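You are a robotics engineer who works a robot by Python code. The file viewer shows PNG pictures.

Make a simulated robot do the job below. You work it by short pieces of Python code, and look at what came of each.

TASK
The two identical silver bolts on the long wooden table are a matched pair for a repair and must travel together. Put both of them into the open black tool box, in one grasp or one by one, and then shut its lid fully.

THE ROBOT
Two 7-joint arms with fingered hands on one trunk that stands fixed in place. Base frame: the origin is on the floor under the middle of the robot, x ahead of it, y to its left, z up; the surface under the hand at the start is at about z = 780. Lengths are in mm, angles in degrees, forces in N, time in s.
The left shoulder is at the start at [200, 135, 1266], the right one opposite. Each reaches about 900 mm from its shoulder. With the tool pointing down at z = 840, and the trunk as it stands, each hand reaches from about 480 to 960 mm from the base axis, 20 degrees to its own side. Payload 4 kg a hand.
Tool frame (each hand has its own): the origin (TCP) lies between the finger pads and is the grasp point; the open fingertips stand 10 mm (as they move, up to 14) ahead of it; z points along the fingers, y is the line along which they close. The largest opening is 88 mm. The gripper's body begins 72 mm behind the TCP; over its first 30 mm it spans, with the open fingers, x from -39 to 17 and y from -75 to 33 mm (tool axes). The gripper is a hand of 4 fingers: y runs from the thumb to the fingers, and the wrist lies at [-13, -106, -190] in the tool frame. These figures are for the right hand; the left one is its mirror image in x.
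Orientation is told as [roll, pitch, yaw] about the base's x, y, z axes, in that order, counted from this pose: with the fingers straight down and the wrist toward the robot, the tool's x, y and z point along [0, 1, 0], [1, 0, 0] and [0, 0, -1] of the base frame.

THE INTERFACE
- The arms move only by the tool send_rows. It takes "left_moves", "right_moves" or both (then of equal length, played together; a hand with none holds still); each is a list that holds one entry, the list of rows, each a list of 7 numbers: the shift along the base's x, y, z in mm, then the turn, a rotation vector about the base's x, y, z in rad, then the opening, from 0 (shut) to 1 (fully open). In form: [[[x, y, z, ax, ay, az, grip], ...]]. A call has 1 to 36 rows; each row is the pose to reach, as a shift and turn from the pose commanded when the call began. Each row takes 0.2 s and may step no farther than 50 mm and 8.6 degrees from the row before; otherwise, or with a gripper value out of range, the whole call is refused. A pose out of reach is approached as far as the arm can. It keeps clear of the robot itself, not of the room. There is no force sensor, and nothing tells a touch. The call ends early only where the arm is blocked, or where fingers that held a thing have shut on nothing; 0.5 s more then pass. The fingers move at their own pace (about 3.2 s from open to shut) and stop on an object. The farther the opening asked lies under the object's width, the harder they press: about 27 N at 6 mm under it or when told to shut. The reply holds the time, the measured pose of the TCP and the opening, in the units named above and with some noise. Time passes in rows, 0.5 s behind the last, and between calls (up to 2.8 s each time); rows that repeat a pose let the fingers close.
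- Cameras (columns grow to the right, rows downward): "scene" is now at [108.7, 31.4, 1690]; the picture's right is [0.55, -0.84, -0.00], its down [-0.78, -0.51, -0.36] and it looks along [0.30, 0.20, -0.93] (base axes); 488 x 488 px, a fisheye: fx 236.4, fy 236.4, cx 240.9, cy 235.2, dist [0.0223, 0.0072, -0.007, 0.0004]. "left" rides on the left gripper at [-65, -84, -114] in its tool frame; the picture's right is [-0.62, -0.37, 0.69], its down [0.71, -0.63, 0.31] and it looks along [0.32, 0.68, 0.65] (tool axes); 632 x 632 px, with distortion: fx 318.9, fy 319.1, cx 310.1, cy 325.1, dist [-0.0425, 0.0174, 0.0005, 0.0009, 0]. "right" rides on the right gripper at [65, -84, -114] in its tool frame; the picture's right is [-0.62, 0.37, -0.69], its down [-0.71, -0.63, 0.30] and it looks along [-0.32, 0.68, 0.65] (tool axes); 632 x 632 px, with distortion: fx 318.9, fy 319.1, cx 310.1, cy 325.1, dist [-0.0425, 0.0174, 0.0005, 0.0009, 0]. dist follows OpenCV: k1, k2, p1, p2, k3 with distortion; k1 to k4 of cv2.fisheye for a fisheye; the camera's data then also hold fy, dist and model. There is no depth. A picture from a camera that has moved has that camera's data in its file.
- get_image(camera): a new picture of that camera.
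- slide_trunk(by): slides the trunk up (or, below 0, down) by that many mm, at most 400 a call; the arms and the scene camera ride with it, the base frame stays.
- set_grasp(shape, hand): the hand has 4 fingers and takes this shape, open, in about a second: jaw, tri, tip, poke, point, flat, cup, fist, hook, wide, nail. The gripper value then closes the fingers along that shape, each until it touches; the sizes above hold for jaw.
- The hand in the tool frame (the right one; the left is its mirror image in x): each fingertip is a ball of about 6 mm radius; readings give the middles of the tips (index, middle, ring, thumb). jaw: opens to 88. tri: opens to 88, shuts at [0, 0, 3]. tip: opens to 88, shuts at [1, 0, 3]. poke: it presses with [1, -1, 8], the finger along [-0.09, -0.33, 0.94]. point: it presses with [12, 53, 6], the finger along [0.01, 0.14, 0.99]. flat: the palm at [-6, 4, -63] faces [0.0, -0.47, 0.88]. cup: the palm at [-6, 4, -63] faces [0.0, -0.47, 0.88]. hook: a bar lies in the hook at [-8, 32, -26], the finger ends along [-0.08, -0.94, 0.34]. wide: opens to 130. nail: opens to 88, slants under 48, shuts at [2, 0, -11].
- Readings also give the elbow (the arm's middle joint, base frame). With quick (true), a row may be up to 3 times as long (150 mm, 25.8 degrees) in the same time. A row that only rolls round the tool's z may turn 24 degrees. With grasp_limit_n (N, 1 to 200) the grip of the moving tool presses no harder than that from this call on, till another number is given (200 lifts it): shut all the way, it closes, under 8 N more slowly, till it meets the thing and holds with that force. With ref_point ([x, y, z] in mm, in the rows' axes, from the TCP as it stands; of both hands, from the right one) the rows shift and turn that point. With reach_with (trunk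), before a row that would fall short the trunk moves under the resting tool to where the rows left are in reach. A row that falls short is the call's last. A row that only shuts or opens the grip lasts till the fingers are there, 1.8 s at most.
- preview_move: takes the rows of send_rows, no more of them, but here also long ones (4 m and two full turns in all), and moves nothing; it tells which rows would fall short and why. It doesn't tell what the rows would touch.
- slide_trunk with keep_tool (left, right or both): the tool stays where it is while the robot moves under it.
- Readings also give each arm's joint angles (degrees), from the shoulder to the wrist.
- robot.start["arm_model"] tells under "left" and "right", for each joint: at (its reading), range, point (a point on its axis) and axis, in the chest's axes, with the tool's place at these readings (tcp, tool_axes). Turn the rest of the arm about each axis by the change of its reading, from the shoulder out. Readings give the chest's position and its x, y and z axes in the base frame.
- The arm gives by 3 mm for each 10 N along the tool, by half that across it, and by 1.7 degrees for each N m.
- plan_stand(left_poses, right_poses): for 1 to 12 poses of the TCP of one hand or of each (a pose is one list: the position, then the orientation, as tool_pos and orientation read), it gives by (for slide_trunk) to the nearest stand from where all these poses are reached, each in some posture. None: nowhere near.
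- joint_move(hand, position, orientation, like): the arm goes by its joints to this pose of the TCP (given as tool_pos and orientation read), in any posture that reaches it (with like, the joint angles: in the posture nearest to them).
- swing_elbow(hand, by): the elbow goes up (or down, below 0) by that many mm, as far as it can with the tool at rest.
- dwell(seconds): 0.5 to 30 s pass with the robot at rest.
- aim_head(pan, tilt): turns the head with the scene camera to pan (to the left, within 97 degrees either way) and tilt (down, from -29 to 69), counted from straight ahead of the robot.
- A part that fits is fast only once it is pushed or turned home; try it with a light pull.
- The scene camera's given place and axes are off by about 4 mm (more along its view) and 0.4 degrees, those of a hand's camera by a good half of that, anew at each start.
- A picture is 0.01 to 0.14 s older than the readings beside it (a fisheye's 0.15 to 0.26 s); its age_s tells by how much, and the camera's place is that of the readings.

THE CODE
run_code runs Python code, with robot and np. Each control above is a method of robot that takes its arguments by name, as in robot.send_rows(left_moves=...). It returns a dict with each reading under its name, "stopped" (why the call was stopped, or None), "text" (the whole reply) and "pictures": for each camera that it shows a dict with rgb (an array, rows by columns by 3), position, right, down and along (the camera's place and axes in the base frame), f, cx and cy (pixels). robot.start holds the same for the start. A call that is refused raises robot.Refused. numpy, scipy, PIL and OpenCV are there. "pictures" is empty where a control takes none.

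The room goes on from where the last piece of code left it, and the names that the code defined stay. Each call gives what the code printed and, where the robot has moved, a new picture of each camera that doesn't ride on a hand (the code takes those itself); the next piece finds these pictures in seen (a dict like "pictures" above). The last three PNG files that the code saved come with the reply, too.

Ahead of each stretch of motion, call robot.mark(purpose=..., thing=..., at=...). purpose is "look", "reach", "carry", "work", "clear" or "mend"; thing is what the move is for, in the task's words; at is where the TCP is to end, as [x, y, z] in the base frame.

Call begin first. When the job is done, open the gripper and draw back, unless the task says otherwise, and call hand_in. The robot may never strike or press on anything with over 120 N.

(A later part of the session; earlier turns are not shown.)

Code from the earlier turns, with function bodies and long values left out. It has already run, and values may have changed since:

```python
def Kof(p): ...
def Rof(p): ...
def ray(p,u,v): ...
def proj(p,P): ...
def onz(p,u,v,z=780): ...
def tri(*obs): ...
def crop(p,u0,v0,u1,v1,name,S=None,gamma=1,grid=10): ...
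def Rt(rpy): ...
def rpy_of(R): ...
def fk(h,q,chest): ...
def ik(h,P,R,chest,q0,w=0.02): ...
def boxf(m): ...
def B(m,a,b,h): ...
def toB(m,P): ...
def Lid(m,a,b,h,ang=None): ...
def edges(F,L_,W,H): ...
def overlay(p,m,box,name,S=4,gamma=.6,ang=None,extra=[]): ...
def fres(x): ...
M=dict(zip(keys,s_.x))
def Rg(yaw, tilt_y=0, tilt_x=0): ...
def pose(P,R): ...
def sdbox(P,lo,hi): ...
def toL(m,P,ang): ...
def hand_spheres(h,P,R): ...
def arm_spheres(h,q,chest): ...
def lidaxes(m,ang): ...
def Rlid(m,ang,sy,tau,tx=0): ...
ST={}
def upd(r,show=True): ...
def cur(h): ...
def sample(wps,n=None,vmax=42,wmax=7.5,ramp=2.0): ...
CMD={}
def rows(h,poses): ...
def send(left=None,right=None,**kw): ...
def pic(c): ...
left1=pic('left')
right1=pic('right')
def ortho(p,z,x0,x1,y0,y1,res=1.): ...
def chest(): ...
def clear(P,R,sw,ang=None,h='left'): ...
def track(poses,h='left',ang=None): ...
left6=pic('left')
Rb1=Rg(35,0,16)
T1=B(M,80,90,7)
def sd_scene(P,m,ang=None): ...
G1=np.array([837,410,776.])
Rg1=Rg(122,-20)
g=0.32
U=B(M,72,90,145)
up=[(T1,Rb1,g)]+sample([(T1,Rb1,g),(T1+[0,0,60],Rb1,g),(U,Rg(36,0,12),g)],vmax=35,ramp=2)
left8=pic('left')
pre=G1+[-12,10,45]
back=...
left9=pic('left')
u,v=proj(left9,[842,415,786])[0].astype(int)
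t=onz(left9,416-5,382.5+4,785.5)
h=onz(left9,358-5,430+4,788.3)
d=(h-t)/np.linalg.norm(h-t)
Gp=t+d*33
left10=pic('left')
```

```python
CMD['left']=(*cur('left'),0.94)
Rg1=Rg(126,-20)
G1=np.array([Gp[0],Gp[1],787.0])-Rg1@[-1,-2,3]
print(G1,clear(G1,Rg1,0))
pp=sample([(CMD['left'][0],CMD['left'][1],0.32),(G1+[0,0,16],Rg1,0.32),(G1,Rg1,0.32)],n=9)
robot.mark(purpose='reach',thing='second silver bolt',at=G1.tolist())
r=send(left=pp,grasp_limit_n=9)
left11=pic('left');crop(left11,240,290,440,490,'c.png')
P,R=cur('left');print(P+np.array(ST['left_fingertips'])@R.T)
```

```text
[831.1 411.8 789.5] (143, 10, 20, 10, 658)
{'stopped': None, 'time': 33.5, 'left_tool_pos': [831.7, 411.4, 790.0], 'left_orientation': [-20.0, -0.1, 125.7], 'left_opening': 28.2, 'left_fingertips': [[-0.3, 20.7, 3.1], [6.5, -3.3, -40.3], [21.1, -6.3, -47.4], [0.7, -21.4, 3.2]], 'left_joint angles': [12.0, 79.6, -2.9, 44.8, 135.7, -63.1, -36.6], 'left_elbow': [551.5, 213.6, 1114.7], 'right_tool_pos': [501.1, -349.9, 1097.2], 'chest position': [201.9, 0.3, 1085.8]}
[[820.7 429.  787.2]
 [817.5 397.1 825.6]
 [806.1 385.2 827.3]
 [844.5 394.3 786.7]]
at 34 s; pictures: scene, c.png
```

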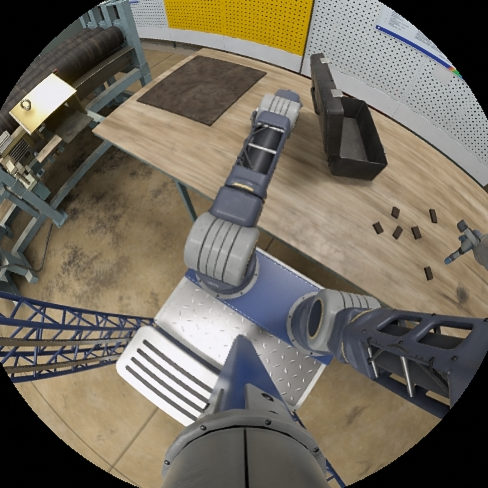

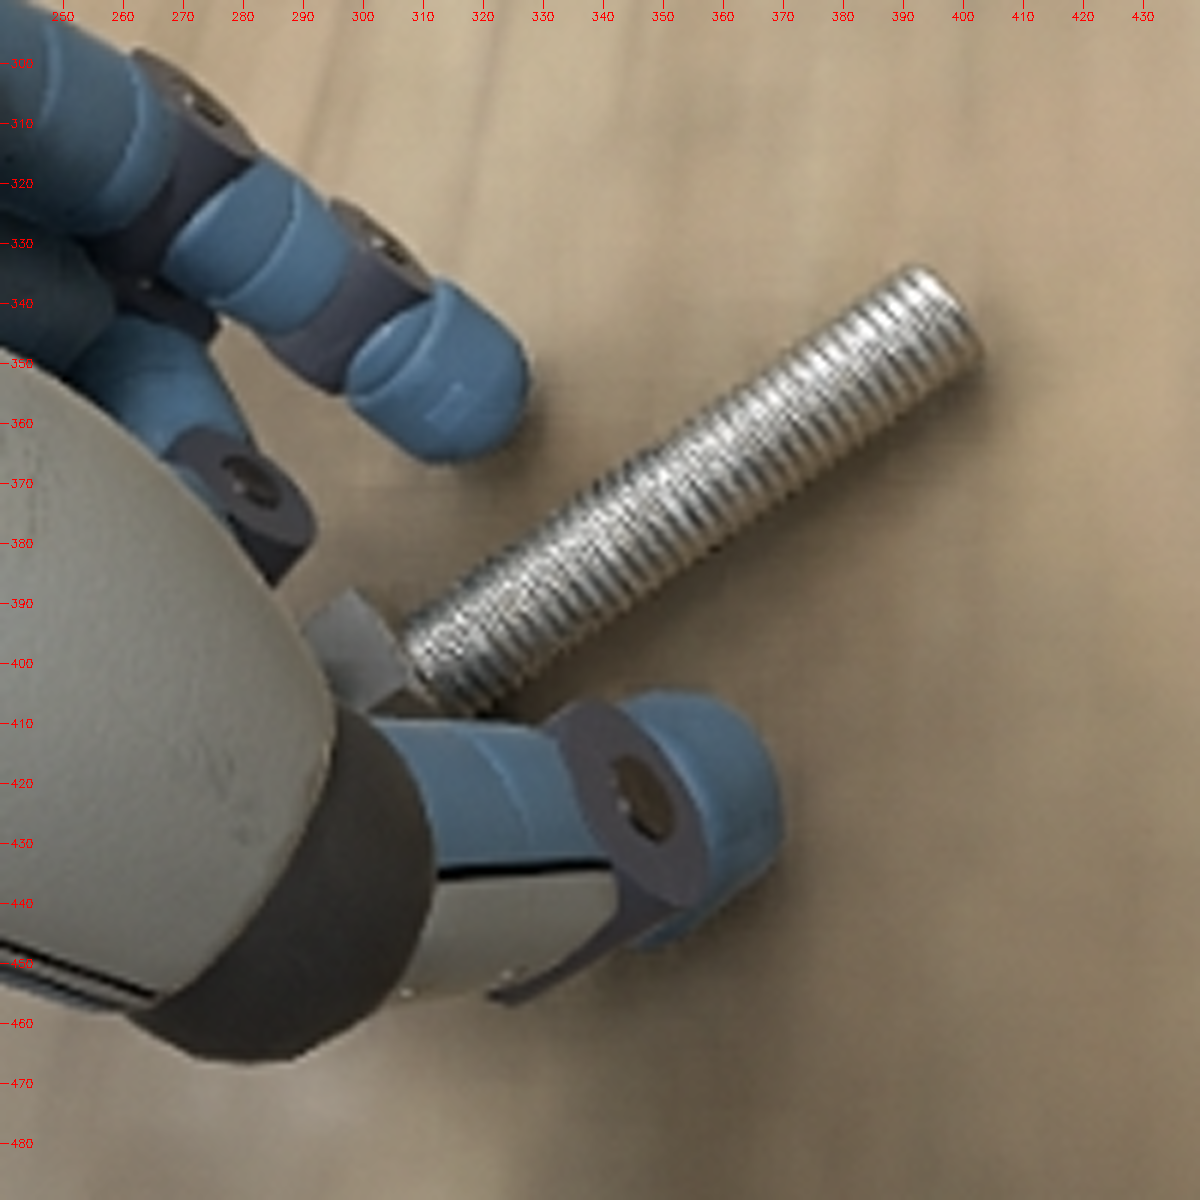

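```python
P,R,_=CMD['left']
r=send(left=[(P,R,0.)],grasp_limit_n=7)
if 2<ST['left_opening']<14:
    robot.mark(purpose='carry',thing='second silver bolt',at=B(M,122,90,22).tolist())
    r=send(left=[(P+[-z*0.1,z*0.15,z],R,0.) for z in(6,14,22,30,38)])
left12=pic('left');crop(left12,240,290,440,490,'c.png')
```

```text
{'stopped': None, 'time': 35.2, 'left_tool_pos': [831.7, 411.5, 789.9], 'left_orientation': [-20.0, 0.0, 125.7], 'left_opening': 3.9, 'left_fingertips': [[-1.9, 8.1, 3.9], [7.3, -2.4, -44.4], [20.9, -5.8, -50.4], [-0.1, -8.3, 3.2]], 'left_joint angles': [12.0, 79.6, -2.9, 44.7, 135.7, -63.1, -36.6], 'left_elbow': [551.5, 213.6, 1114.7], 'right_tool_pos': [501.1, -349.9, 1097.2], 'chest position': [201.9, 0.3, 1085.7]}
{'stopped': None, 'time': 36.7, 'left_tool_pos': [827.9, 417.1, 828.4], 'left_orientation': [-20.0, -0.1, 125.7], 'left_opening': 3.6, 'left_fingertips': [[-1.9, 8.1, 3.9], [7.1, -2.2, -49.3], [20.5, -3.9, -54.8], [-0.1, -8.3, 3.2]], 'left_joint angles': [11.8, 74.2, -4.7, 49.3, 137.6, -62.8, -38.4], 'left_elbow': [551.2, 210.9, 1151.1], 'right_tool_pos': [501.1, -349.9, 1097.1], 'chest position': [201.9, 0.3, 1084.9]}
at 37 s; pictures: scene, c.png
```

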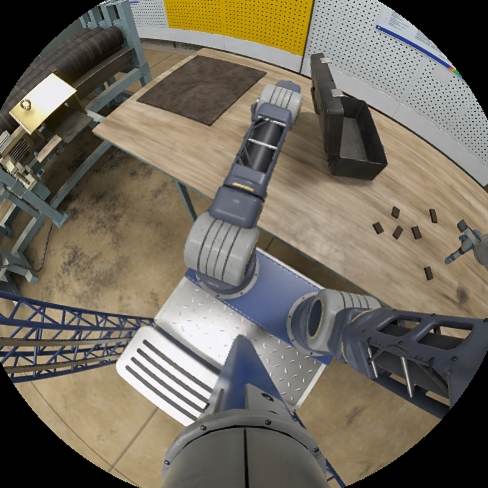

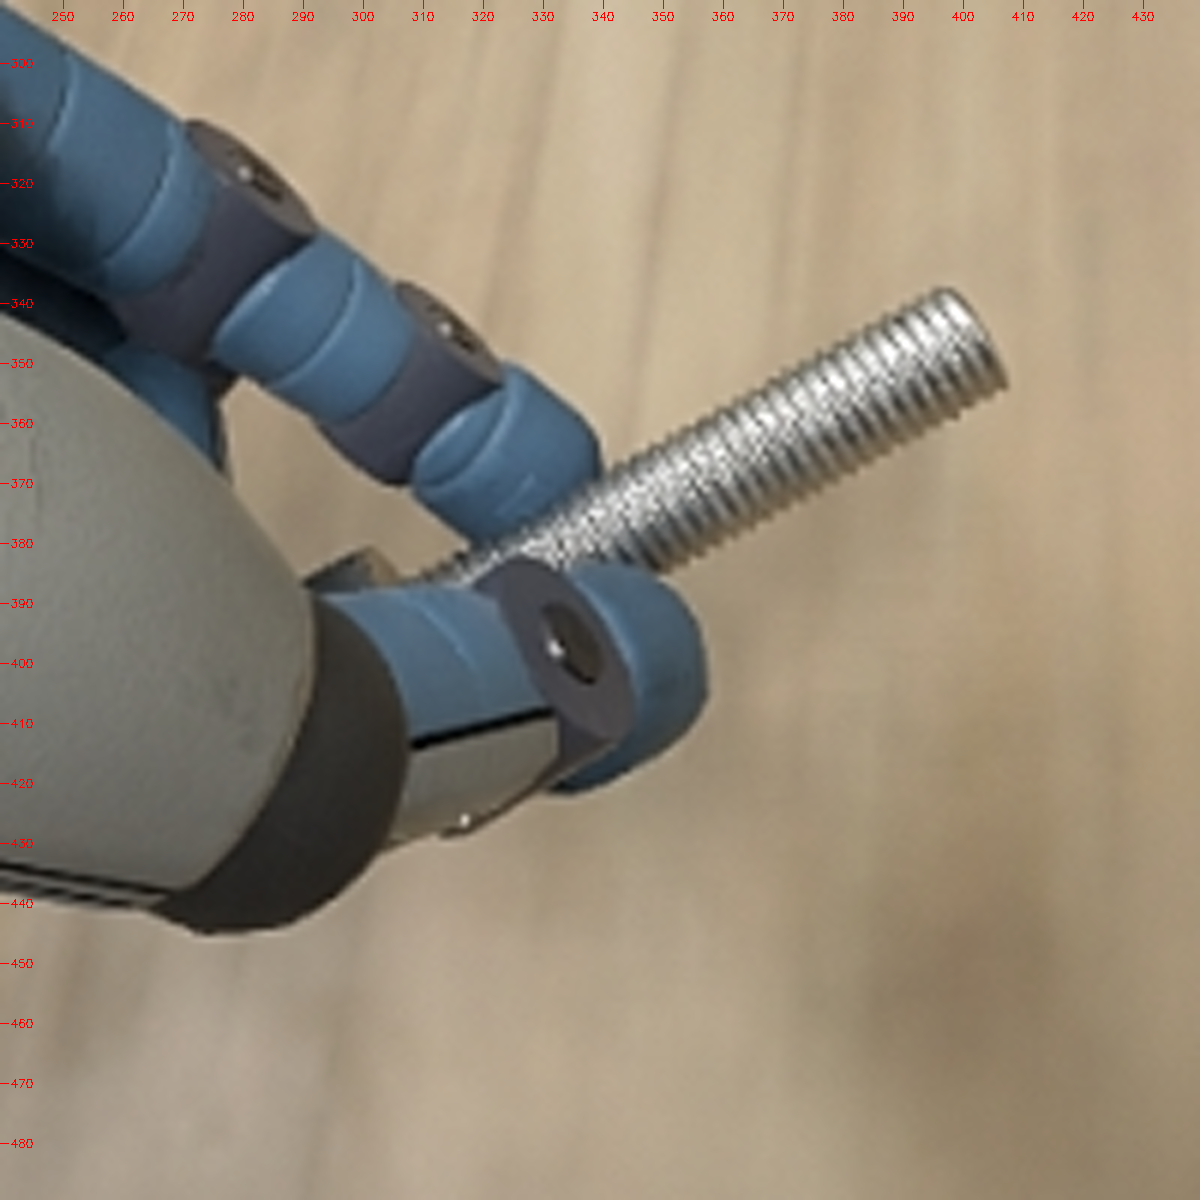

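```python
for a,b,yaw,ty,tx,h in[(115,92,33,0,6,28),(115,112,33,-8,5,24),(112,125,33,-12,5,22),(112,130,30,-14,5,20),(110,140,30,-18,5,18)]:
    print(a,b,yaw,ty,tx,clear(B(M,a,b,h),Rg(yaw,ty,tx),18))
Rb2=Rg(32,-13,5);T2=B(M,112,130,21)
carry=sample([CMD['left'],(np.array([690,395,890.]),Rg(100,-17),0),(np.array([603,230,950.]),Rg(62,-12,3),0),(B(M,-105,-50,185),Rg(45,-10,6),0),(B(M,-40,90,185),Rg(38,-10,7),0),(B(M,90,126,165),Rb2,0)],vmax=40,ramp=3)
down=sample([carry[-1],(T2+[0,0,60],Rb2,0),(T2,Rb2,0)],vmax=20)
track(carry+down)
print(len(carry),robot.preview_move(left_moves=rows('left',carry+down[-1:]))['text'])
```

```text
115 92 33 0 6 (15, 11, 10, 17, 645)
115 112 33 -8 5 (16, 11, 8, 16, 637)
112 125 33 -12 5 (14, 9, 9, 16, 635)
112 130 30 -14 5 (14, 9, 3, 16, 633)
110 140 30 -18 5 (10, 9, 1, 16, 630)
0 [818.3 417.5 831.3] [ 11.6  71.7  -5.2  54.6 136.7 -59.9 -37.3] 0.0 (171, 10, 24, 10, 638) 24 24
1 [800.2 416.8 838.8] [ 11.3  66.7  -6.1  64.6 134.5 -54.3 -35.8] 0.0 (184, 10, 36, 10, 614) 36 36
2 [773.3 414.4 850.3] [ 10.6  60.4  -7.7  76.9 130.6 -46.9 -34. ] 0.0 (205, 10, 54, 10, 579) 54 45
3 [737.8 408.8 866. ] [  9.3  53.1 -10.4  90.6 124.4 -38.1 -31.9] 0.0 (231, 10, 79, 10, 531) 79 62
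4 [704.6 400.3 882. ] [  7.3  46.7 -13.9 102.2 116.3 -30.  -29.5] 0.0 (257, 10, 105, 10, 485) 105 83
5 [679.6 389.2 896.2] [  4.9  41.7 -17.5 110.8 107.  -23.4 -26.4] 0.0 (274, 11, 118, 10, 448) 118 104
6 [658.3 369.5 909. ] [  2.5  36.9 -19.8 118.2  95.  -19.1 -20.7] 0.0 (275, 11, 124, 10, 414) 124 120
7 [639.1 342.8 920.9] [  2.   31.8 -18.4 124.8  82.3 -18.2 -14.6] 0.0 (270, 11, 123, 11, 382) 123 123
8 [622.4 310.6 932.1] [  1.6  26.7 -15.9 130.5  74.  -18.3 -12.2] 0.0 (262, 11, 104, 11, 353) 104 104
9 [609.7 274.9 941.8] [ -0.4  22.4 -14.1 134.9  70.9 -18.2 -13.2] 0.0 (252, 11, 87, 11, 331) 87 87
10 [603.2 237.  949.1] [ -3.9  19.3 -12.8 137.5  73.1 -18.1 -17.2] 0.0 (244, 11, 78, 11, 318) 78 78
11 [603.8 198.1 953.6] [ -8.   17.8 -11.  137.9  79.9 -18.7 -23.6] 0.0 (225, 1, 77, 11, 315) 77 77
12 [606.6 159.1 957.3] [-11.5  17.1  -8.1 137.3  88.2 -20.3 -30.2] 0.0 (200, 1, 87, 11, 319) 87 87
13 [611.  120.3 960.3] [-14.2  17.2  -4.6 135.5  96.1 -22.4 -36. ] 0.0 (175, 0, 74, 7, 328) 74 74
14 [616.8  81.6 962.7] [-16.4  18.   -1.  132.9 102.8 -24.9 -40.9] 0.0 (149, 0, 54, 2, 341) 54 54
15 [624.6  43.2 964.4] [-18.3  19.6   2.5 129.3 108.3 -27.5 -44.9] 0.0 (126, 3, 47, 3, 359) 47 47
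16 [635.8   5.7 965. ] [-19.8  21.9   5.5 124.8 112.4 -29.8 -48.6] 0.0 (103, 3, 50, 3, 382) 50 50
17 [658.6 -26.  965. ] [-20.1  25.6   8.1 118.2 116.2 -32.1 -53.5] 0.0 (81, 3, 45, 3, 414) 45 45
18 [688.4 -51.4 965. ] [-19.4  29.9  10.3 110.3 119.6 -34.7 -59.1] 0.0 (68, 4, 40, 4, 450) 40 40
19 [722.4 -70.8 965. ] [-18.2  34.6  12.4 101.6 122.4 -37.3 -65.2] 0.0 (57, 4, 50, 4, 488) 50 50
20 [760.3 -79.5 965. ] [-16.1  39.4  14.5  92.7 124.6 -39.3 -72.3] 0.0 (52, 4, 71, 4, 523) 71 71
21 [799.3 -77.6 962.1] [-13.6  44.2  16.1  84.4 125.8 -40.  -79. ] 0.0 (57, 4, 88, 4, 554) 88 88
22 [837.3 -70.2 955.9] [-11.3  49.1  17.3  76.6 126.2 -39.9 -84.8] 0.0 (58, 1, 97, 9, 580) 81 97
23 [864.4 -60.5 950.4] [ -9.4  52.7  18.3  70.9 126.5 -39.5 -89.1] 0.0 (62, 1, 87, 14, 597) 63 94
24 [881.7 -52.  946.8] [ -8.1  55.   19.   67.1 126.8 -39.3 -92.1] 0.0 (70, 1, 75, 15, 608) 50 87
25 [890.1 -47.2 945. ] [ -7.4  56.2  19.5  65.2 126.9 -39.2 -93.7] 0.0 (70, 0, 68, 15, 613) 43 82
26 [892.3 -46.4 939.3] [ -7.5  57.   19.3  64.6 126.8 -38.9 -93.7] 0.0 (66, 0, 65, 15, 614) 39 79
27 [896.7 -44.9 928. ] [ -7.5  58.6  19.   63.5 126.5 -38.3 -93.7] 0.0 (59, 0, 58, 15, 617) 30 75
28 [902.7 -42.8 910.6] [ -7.6  60.9  18.5  61.7 126.  -37.5 -93.6] 0.0 (50, 0, 50, 16, 622) 19 68
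29 [907.5 -41.2 892.9] [ -7.8  63.2  18.   60.1 125.6 -36.6 -93.4] 0.0 (45, 1, 41, 16, 626) 11 62
30 [910.5 -40.1 874.7] [ -8.1  65.4  17.4  58.9 125.  -35.5 -92.8] 0.0 (44, 1, 35, 16, 629) 3 58
31 [911.2 -39.9 856.3] [ -8.5  67.2  16.5  58.2 124.3 -34.2 -91.7] 0.0 (44, 1, 32, 16, 630) -1 54
32 [911.2 -39.9 837.9] [ -9.   69.1  15.6  57.6 123.6 -32.9 -90.5] 0.0 (39, 9, 29, 16, 631) -2 50
33 [911.2 -39.9 819.4] [ -9.5  71.1  14.7  56.8 123.  -31.8 -89.4] 0.0 (25, 9, 26, 16, 633) -4 46
34 [911.2 -39.9 807.1] [ -9.8  72.4  14.1  56.1 122.6 -31.  -88.7] 0.0 (17, 9, 24, 16, 635) -5 44
35 [911.2 -39.9 801. ] [ -9.9  73.1  13.9  55.7 122.4 -30.7 -88.4] 0.0 (14, 11, 23, 16, 636) -5 42
26 every row is in reach
left fingertips at the last pose, as now bent (base frame): [[918.0, -39.0, 797.0], [903.0, -24.0, 848.0], [894.0, -12.0, 850.0], [903.0, -46.0, 799.0]]
at 37 s; pictures: scene
```

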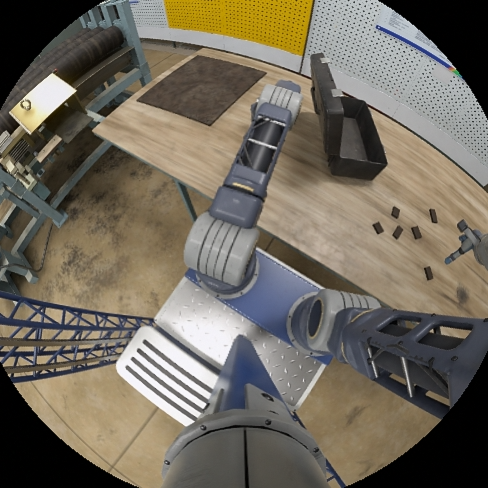

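```python
Rb2=Rg(33,-11,5);T2=B(M,114,130,21)
carry=sample([CMD['left'],(np.array([690,395,890.]),Rg(100,-17),0),(np.array([610,230,950.]),Rg(62,-12,3),0),(B(M,-105,-50,185),Rg(45,-10,6),0),(B(M,-40,90,185),Rg(38,-10,7),0),(B(M,90,126,165),Rb2,0)],vmax=40,ramp=3)
robot.mark(purpose='carry',thing='second silver bolt',at=T2.tolist())
r=send(left=carry)
left13=pic('left');overlay(left13,M,(0,0,632,632),'a.png',S=2)
```

```text
{'stopped': None, 'time': 42.3, 'left_tool_pos': [891.4, -47.5, 945.0], 'left_orientation': [-11.0, 5.3, 31.7], 'left_opening': 3.5, 'left_fingertips': [[-0.5, 8.0, 4.6], [7.1, -2.2, -49.3], [20.5, -3.9, -54.8], [-0.9, -9.5, 2.8]], 'left_joint angles': [-10.7, 56.4, 14.4, 62.6, 133.4, -41.1, -97.7], 'left_elbow': [510.2, 63.7, 1255.6], 'right_tool_pos': [501.1, -350.2, 1097.1], 'chest position': [201.9, 0.0, 1084.8]}
at 42 s; pictures: scene, a.png
```

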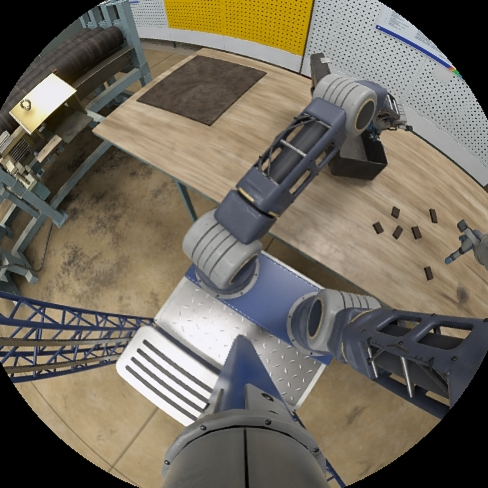

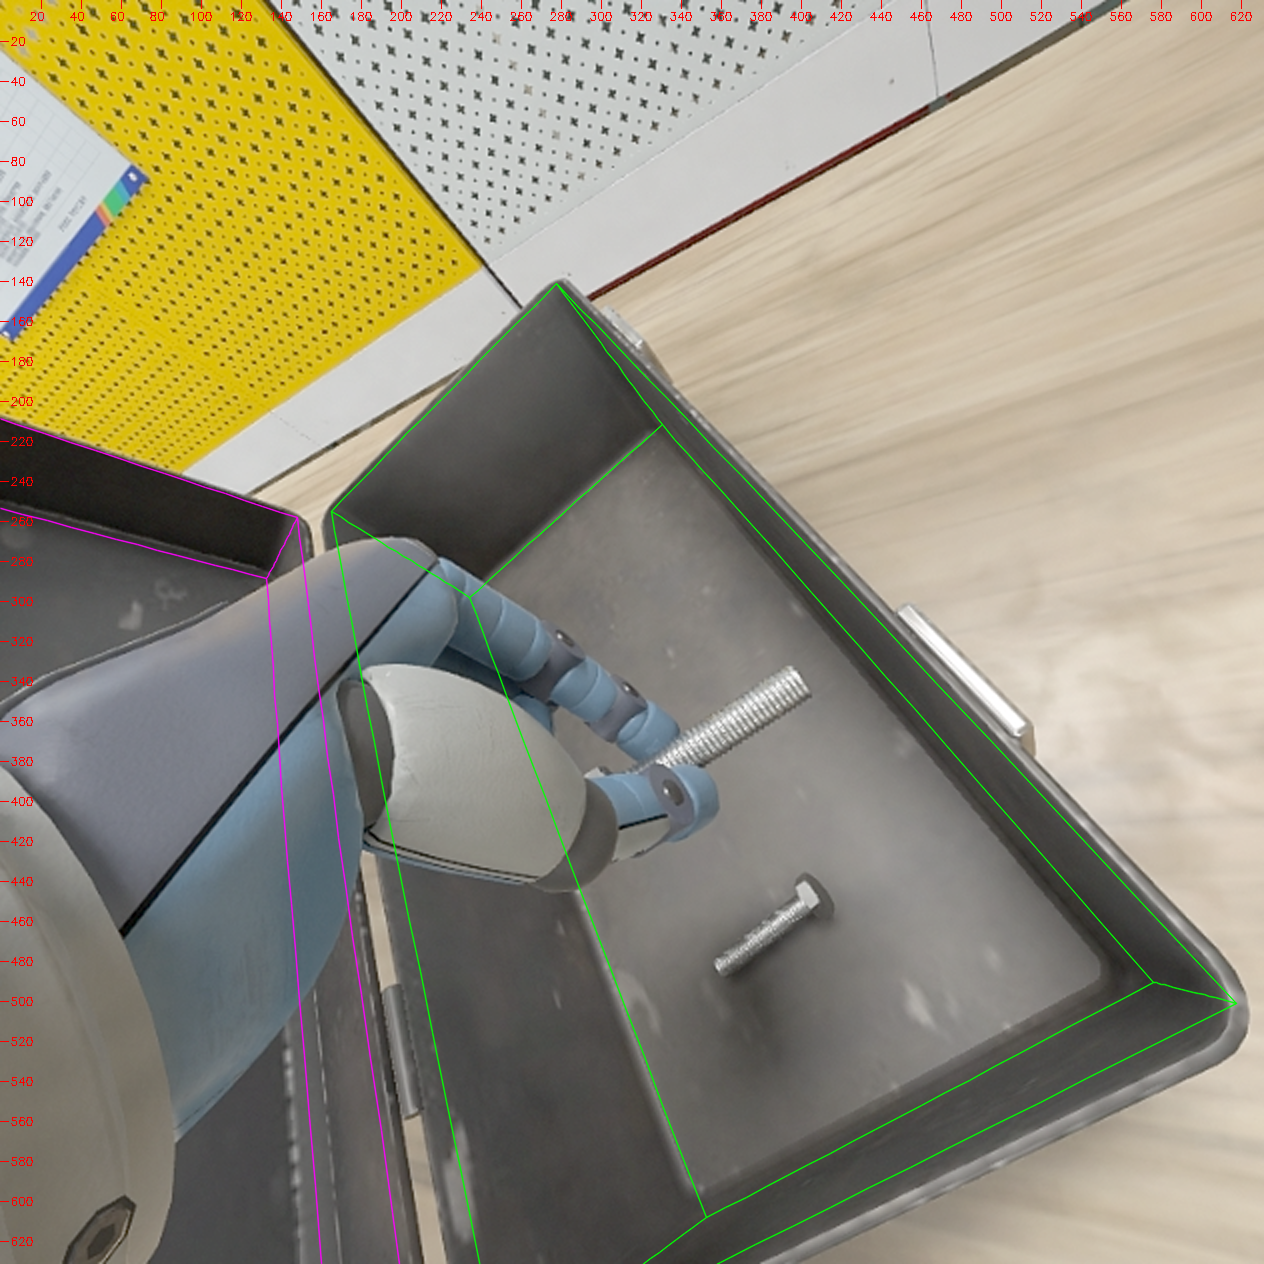

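```python
T2=B(M,116,130,22)
robot.mark(purpose='carry',thing='second silver bolt',at=T2.tolist())
r=send(left=sample([CMD['left'],(T2+[0,0,60],Rb2,0),(T2,Rb2,0)],vmax=20))
left14=pic('left');crop(left14,150,200,550,600,'b.png')
if not r['stopped'] and np.linalg.norm(cur('left')[0]-T2)<6:
    U=B(M,88,126,160);g=0.28
    robot.mark(purpose='clear',thing='second silver bolt',at=U.tolist())
    r=send(left=[(T2,Rb2,g)]+sample([(T2,Rb2,g),(T2+[0,0,60],Rb2,g),(U,Rb2,g)],vmax=35,ramp=2))
left15=pic('left');crop(left15,0,0,632,632,'a.png',S=2,gamma=.6,grid=20)
```

```text
{'stopped': None, 'time': 44.8, 'left_tool_pos': [914.9, -37.9, 802.4], 'left_orientation': [-11.1, 5.3, 31.8], 'left_opening': 2.2, 'left_fingertips': [[-1.1, 6.5, 4.2], [7.1, -2.2, -49.3], [20.5, -3.9, -54.8], [-1.5, -10.2, 3.6]], 'left_joint angles': [-11.8, 73.9, 10.7, 52.3, 129.3, -33.3, -93.5], 'left_elbow': [547.0, 55.9, 1153.2], 'right_tool_pos': [501.1, -350.3, 1097.1], 'chest position': [201.9, 0.0, 1085.8]}
{'stopped': None, 'time': 47.6, 'left_tool_pos': [888.3, -48.7, 940.8], 'left_orientation': [-11.0, 5.2, 31.7], 'left_opening': 24.0, 'left_fingertips': [[0.1, 18.2, 3.9], [7.2, -2.4, -40.0], [20.3, -5.6, -46.1], [0.5, -18.8, 2.6]], 'left_joint angles': [-11.9, 56.1, 12.3, 63.7, 134.6, -39.6, -97.3], 'left_elbow': [511.2, 61.0, 1257.1], 'right_tool_pos': [501.2, -350.2, 1097.1], 'chest position': [201.8, 0.0, 1085.3]}
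at 48 s; pictures: scene, b.png, a.png
```

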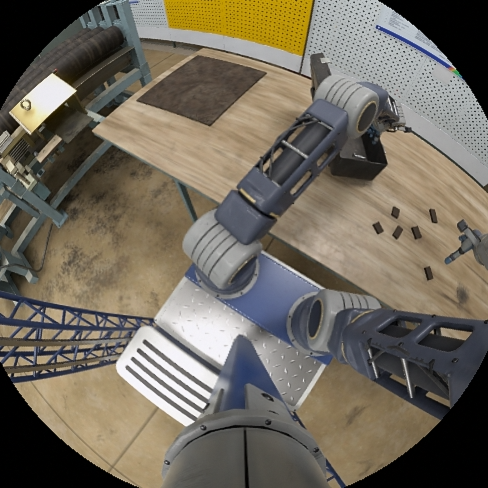

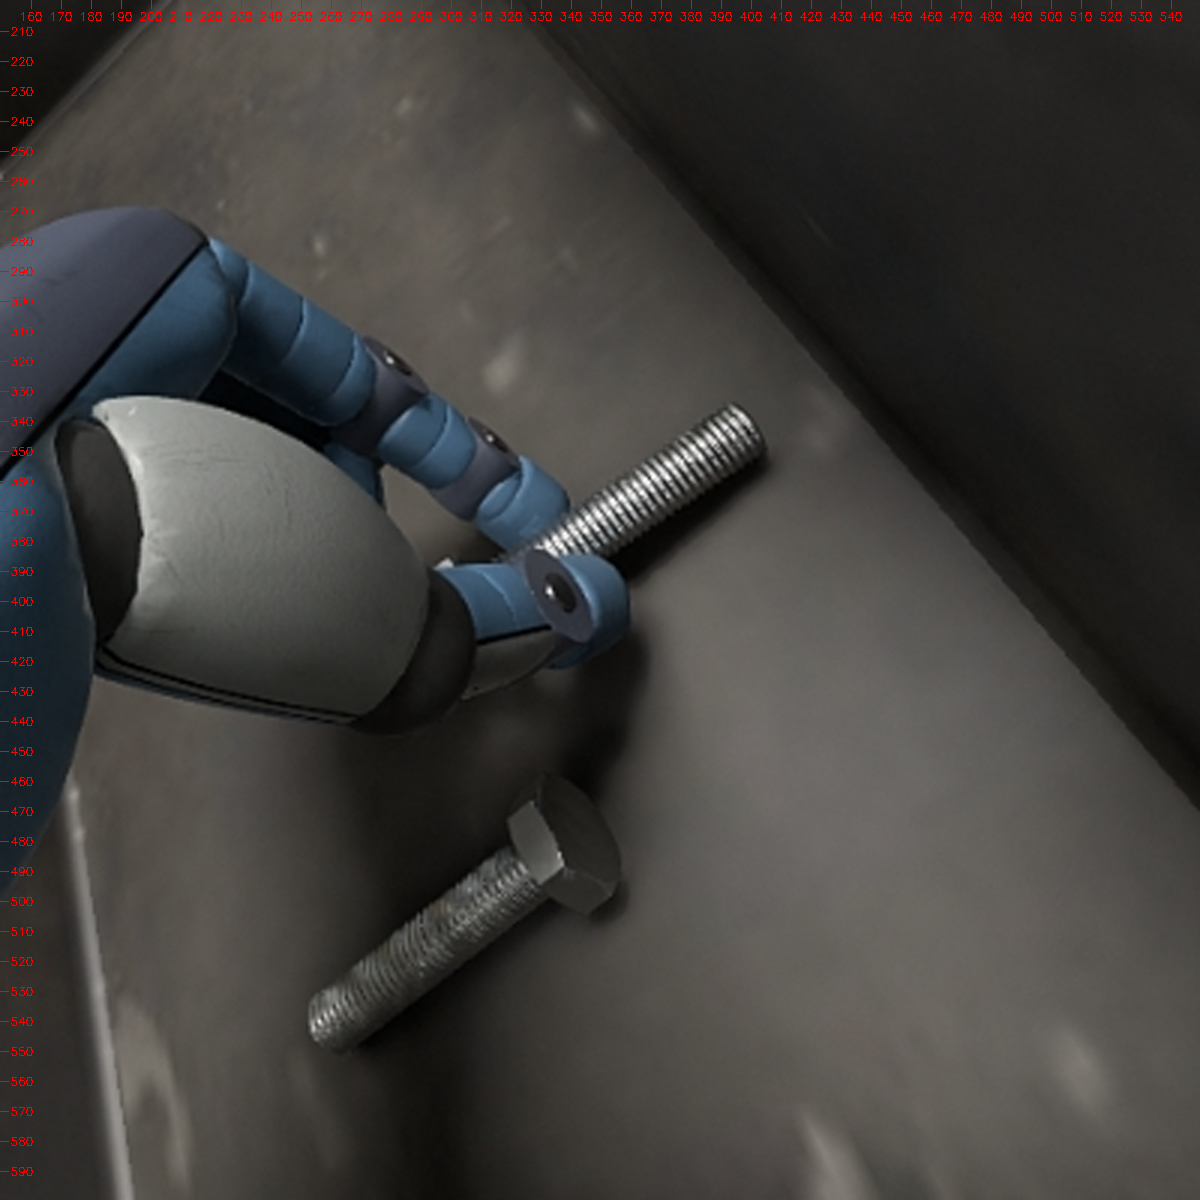

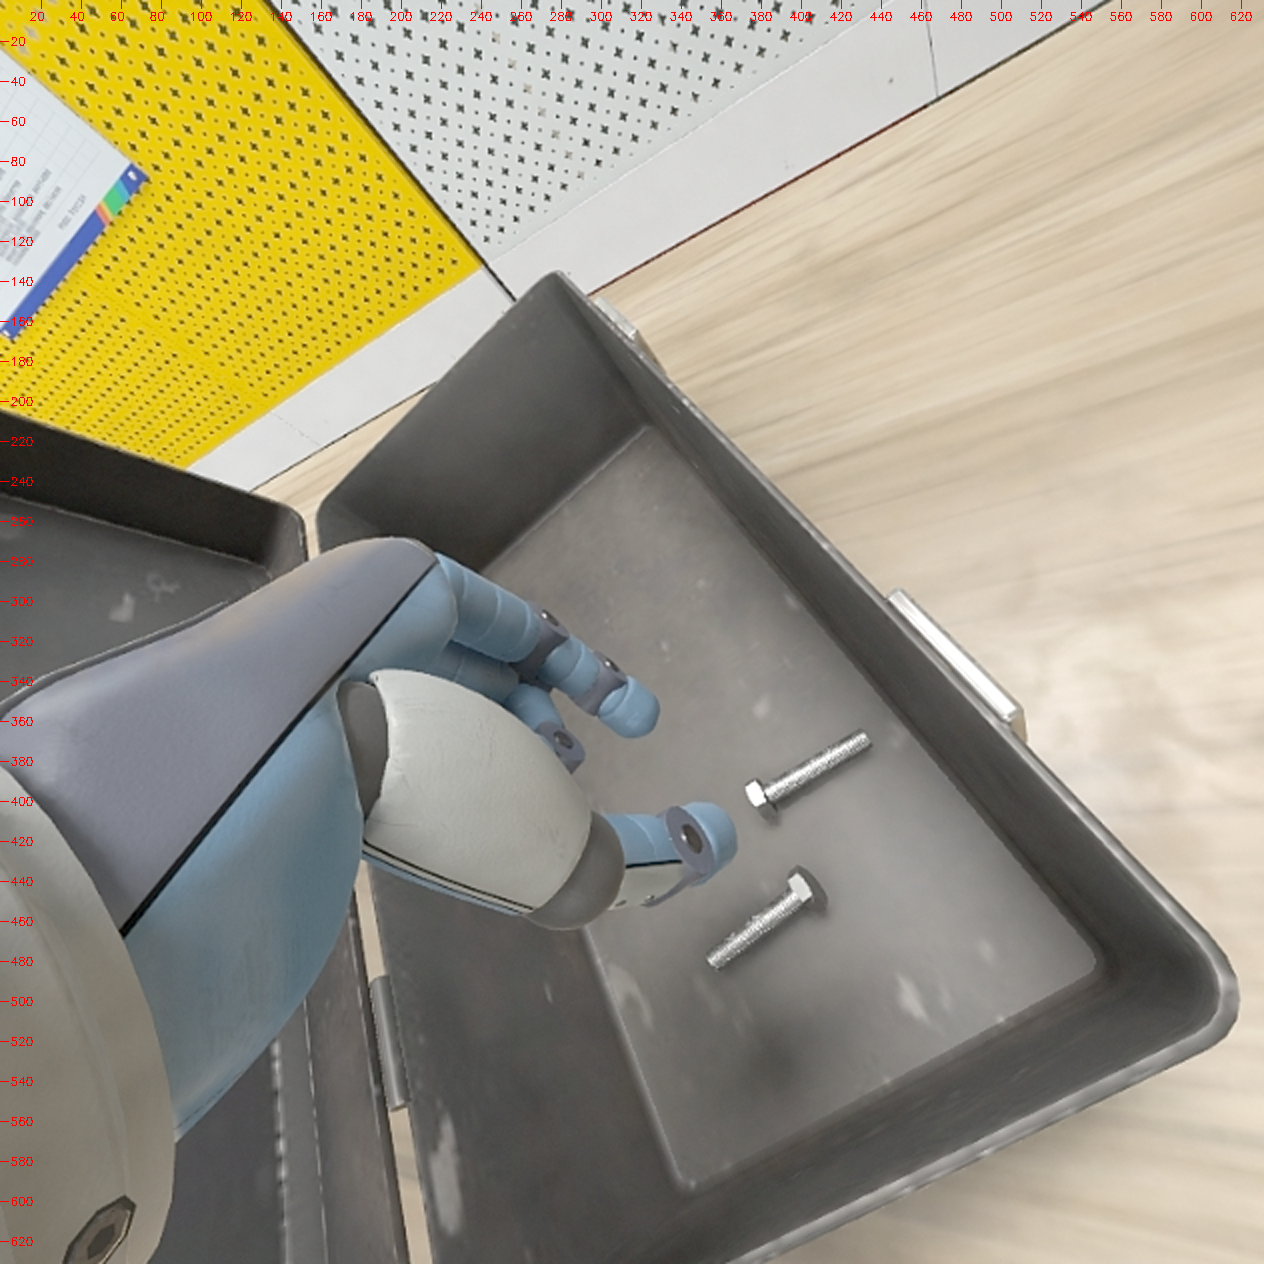

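```python
X=tri((left15,201,553),(left13,205.5,557),(left8,239,488),(left6,251,487));print('hinge near',toB(M,X[0]),X[1])
for z in(890,895,900,905): print(z,toB(M,onz(left15,201,553,z)),toB(M,onz(left8,239,488,z)),toB(M,onz(left8,167,256,z)),toB(M,onz(left6,178,258.5,z)))
crop(right1,195,10,300,130,'a.png',S=9,gamma=.6);crop(left0,345,25,455,105,'b.png',S=10,gamma=.5);crop(right1,195,205,275,295,'c.png',S=10,gamma=.5)
```

```text
hinge near [ 60.    2.4 138.8] [1.5, 1.3, 1.7, 0.9]
890 [ 67.3 -27.  110. ] [ 69.3 -32.1 110. ] [319.2 -31.3 110. ] [316.5 -29.5 110. ]
895 [ 65.9 -21.5 115. ] [ 67.9 -26.2 115. ] [310.2 -25.5 115. ] [307.8 -23.9 115. ]
900 [ 64.5 -16.  120. ] [ 66.6 -20.4 120. ] [301.3 -19.7 120. ] [299.1 -18.3 120. ]
905 [ 63.1 -10.5 125. ] [ 65.3 -14.6 125. ] [292.3 -13.9 125. ] [290.3 -12.8 125. ]
at 48 s; pictures: a.png, b.png, c.png
```

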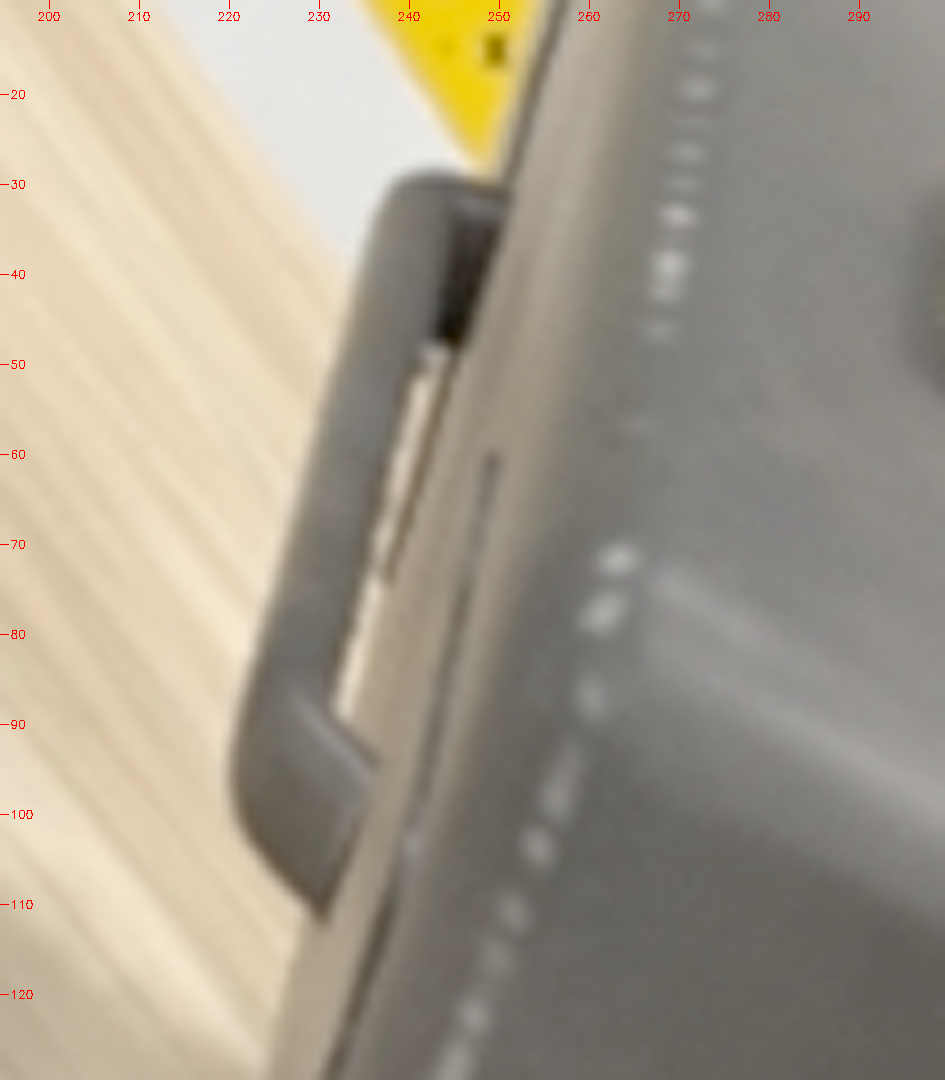

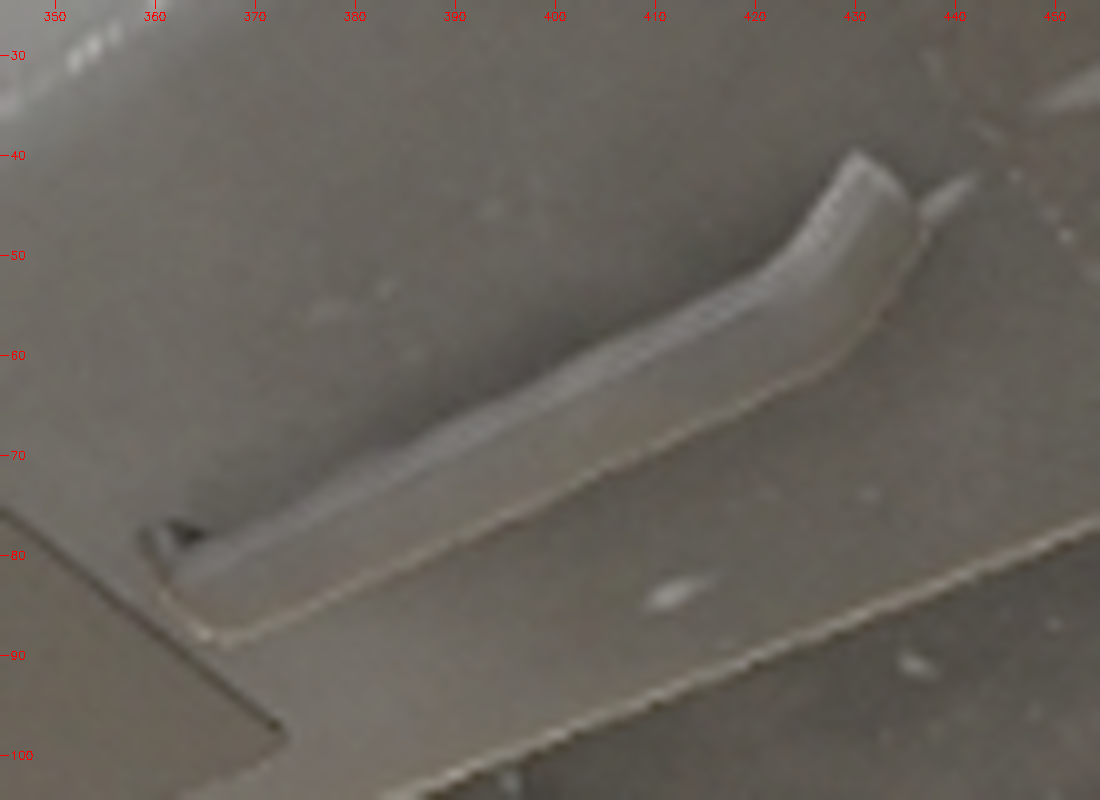

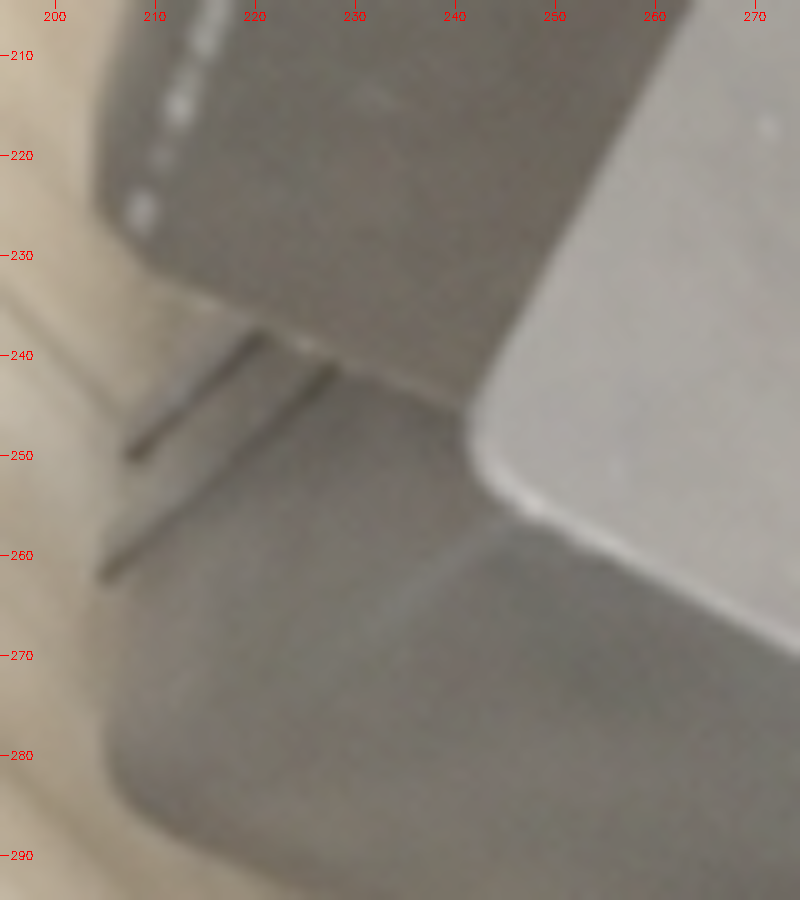

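```python
for a,b in[((430,39.5),(235.5,98)),((437,47),(230.5,111.5)),((423,54),(223,87)),((428,60.5),(220,98)),((362,83),(240,30))]:
    X=tri((left0,*a),(right1,*b));print(toL(M,X[0],M['ang']),X[1])
def best_posture(P,R,qprev):
    return ik('left',P,R,chest(),qprev)
A0=M['ang']
for tau,tx in[(0,0),(0,15),(10,15),(20,15),(20,25),(10,25)]:
    print('tau',tau,'tx',tx)
    for q in(np.array([40,80,30,70,110,60,-100.]),np.array([40,80,30,70,130,-60,-100.])):
        for ang in np.linspace(A0,0,9):
            P=Lid(M,155,98,68,ang);R=Rlid(M,ang,1,tau,tx);q,e=ik('left',P,R,chest(),q);pts=fk('left',q,chest())[2]
            if ang in(0,A0) or abs(ang-A0/2)<1: print('   ',round(ang),q,round(e,1),'D',round(np.linalg.norm(pts[5]-pts[1])),'w',pts[5],'el',pts[3])
```

```text
[114.7 104.   55.6] [4.5, 4.5]
[112.3  86.4  56.8] [3.0, 3.0]
[126.3 101.   71.4] [3.8, 3.8]
[126.8  85.7  71.9] [2.3, 2.3]
[266.8 101.   69. ] [3.7, 3.7]
tau 0 tx 0
    105 [  33.8   92.9   35.6   50.9   96.2  105.5 -139. ] 0.0 D 646 w [766.7 330.3 843.6] el [ 510.4  316.1 1037.6]
    52 [  23.7   62.2   18.1   66.3   85.6   68.6 -128.4] 0.0 D 610 w [ 791.1  286.9 1065.3] el [ 512.1  258.7 1223. ]
    0 [ -3.9  78.2 -16.1  12.5  49.1  71.4 -65.7] 9.8 D 684 w [ 880.2  107.9 1159.8] el [ 560.5  120.4 1125.2]
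    105 [ 27.6 116.  145.   19.8 162.  -92.9  74.2] 72.8 D 683 w [802.1 376.9 872.5] el [509.5 271.8 955.3]
    52 [ 44.4 101.  104.8  66.3 153.  -42.4 104. ] 0.0 D 610 w [ 791.2  287.  1065.4] el [ 479.8  357.8 1026.6]
    0 [  3.5  82.2  74.7  12.5 136.4 -70.9 124.2] 9.8 D 684 w [ 880.1  107.8 1159.9] el [ 560.6  120.5 1125.1]
tau 0 tx 15
    105 [  37.6   84.5   32.1   60.3   89.7   96.1 -141. ] 0.0 D 626 w [750.3 359.5 889.4] el [ 499.2  339.8 1089.5]
    52 [  19.8   57.3   13.5   64.5   74.3   61.9 -116.4] 0.0 D 615 w [ 798.8  273.3 1119.8] el [ 507.1  235.9 1250.3]
    0 [ -7.8  76.9 -19.5  12.5  38.   75.7 -58.9] 35.1 D 684 w [ 875.2   66.1 1176.8] el [ 557.9   98.2 1134. ]
    105 [  45.8   92.    53.2   60.3   69.6   83.9 -138.8] 0.0 D 626 w [750.3 359.5 889.4] el [ 472.5  371.5 1051.2]
    52 [  29.4   60.9   33.9   64.5   56.9   52.8 -111.5] 0.0 D 615 w [ 798.8  273.3 1119.8] el [ 498.2  278.3 1234.3]
    0 [ -6.3  76.6  -4.6  12.5  23.   74.8 -57.4] 35.1 D 684 w [ 875.2   66.1 1176.8] el [ 557.9   98.2 1134. ]
tau 10 tx 15
    105 [  41.2   81.2   34.    73.    95.4   90.4 -152.5] 0.0 D 591 w [718.7 340.6 889.6] el [ 485.9  356.4 1111.2]
    52 [  22.6   52.3   18.4   76.6   82.8   50.1 -130.9] 0.0 D 580 w [ 767.1  254.5 1119.2] el [ 488.1  241.5 1278.7]
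    0 [-10.   76.8 -24.   12.5  36.8  70.4 -59.8] 11.2 D 684 w [ 872.4   45.4 1179.1] el [ 556.4   87.2 1135.4]
    105 [  53.3   94.6   61.6   73.    69.4   70.4 -149.8] 0.0 D 591 w [718.7 340.6 889.6] el [ 440.7  401.9 1039.6]
    52 [  36.    59.    44.    76.6   61.1   36.4 -124.4] 0.0 D 580 w [ 767.1  254.5 1119.2] el [ 476.8  303.2 1248.9]
    0 [ -8.3  76.4  -7.1  12.5  19.7  69.5 -58. ] 11.2 D 684 w [ 872.4   45.4 1179.1] el [ 556.4   87.3 1135.4]
tau 20 tx 15
    105 [  42.4   78.1   34.    83.3  104.8   88.3 -163.3] 0.0 D 558 w [690.8 316.7 891.5] el [ 479.8  361.2 1130.3]
    52 [  24.7   49.    22.8   86.3   97.9   41.2 -150.1] 0.0 D 547 w [ 738.6  231.7 1114.7] el [ 473.8  244.6 1296.9]
    0 [-18.   67.2 -29.9  36.9  39.9  53.  -69.2] 0.0 D 669 w [ 854.4   26.  1174.1] el [ 534.    45.2 1196.1]
    105 [  59.2   99.8   69.5   83.3   72.1   57.7 -162.5] 0.0 D 558 w [690.8 316.7 891.5] el [ 411.   420.2 1012. ]
    52 [  43.3   61.9   57.4   86.3   72.9   19.  -146.6] 0.0 D 547 w [ 738.6  231.7 1114.7] el [ 460.4  336.1 1238. ]
    0 [-14.1  65.7 -15.7  36.9  24.5  50.6 -64.4] 0.0 D 669 w [ 854.4   26.  1174.1] el [ 535.8   60.7 1202. ]
tau 20 tx 25
    105 [  42.7   71.8   31.1   87.6  105.    81.  -161.1] 0.0 D 543 w [681.7 328.7 926.3] el [ 472.5  359.3 1168.8]
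    52 [  19.3   45.5   17.3   84.3   88.    34.3 -135.8] 0.0 D 554 w [ 745.8  214.7 1147.7] el [ 470.1  217.1 1313.5]
    0 [-15.5  77.5 -36.   12.6  32.8  68.6 -54.3] 6.2 D 684 w [ 863.7   -6.  1178.4] el [ 551.8   59.9 1135.1]
    105 [  61.6   94.4   68.7   87.6   72.6   48.3 -160.4] 0.0 D 543 w [681.7 328.7 926.3] el [ 401.6  433.3 1045.1]
    52 [  35.1   52.7   44.8   84.3   65.    19.2 -127.8] 0.0 D 554 w [ 745.8  214.7 1147.7] el [ 463.2  287.  1283.5]
    0 [-14.1  76.7 -21.1  12.6  17.6  67.9 -52.7] 6.2 D 684 w [ 863.7   -6.  1178.4] el [ 551.8   60.  1135.1]
tau 10 tx 25
    105 [  42.    75.2   31.6   77.4   93.7   83.4 -151. ] 0.0 D 578 w [710.4 353.3 924.3] el [ 478.6  358.7 1147.4]
    52 [  17.4   49.4   12.6   74.2   73.5   46.4 -118.5] 0.0 D 588 w [ 775.1  238.2 1152.4] el [ 486.6  215.7 1293. ]
    0 [-12.7  76.7 -26.8  12.5  30.2  73.8 -55.3] 29.7 D 684 w [ 867.6   16.9 1182. ] el [ 553.9   72.2 1136.8]
    105 [  55.3   88.9   59.9   77.4   68.    62.5 -147.4] 0.0 D 578 w [710.4 353.3 924.3] el [ 432.2  413.  1074.6]
    52 [  29.7   53.7   35.5   74.2   53.1   35.9 -110.4] 0.0 D 588 w [ 775.1  238.2 1152.4] el [ 479.2  268.4 1274.9]
    0 [-11.1  76.2 -10.4  12.5  13.7  73.1 -53.5] 29.7 D 684 w [ 867.6   16.9 1182. ] el [ 553.9   72.2 1136.8]
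at 48 s; pictures: none, as the robot has not moved
```

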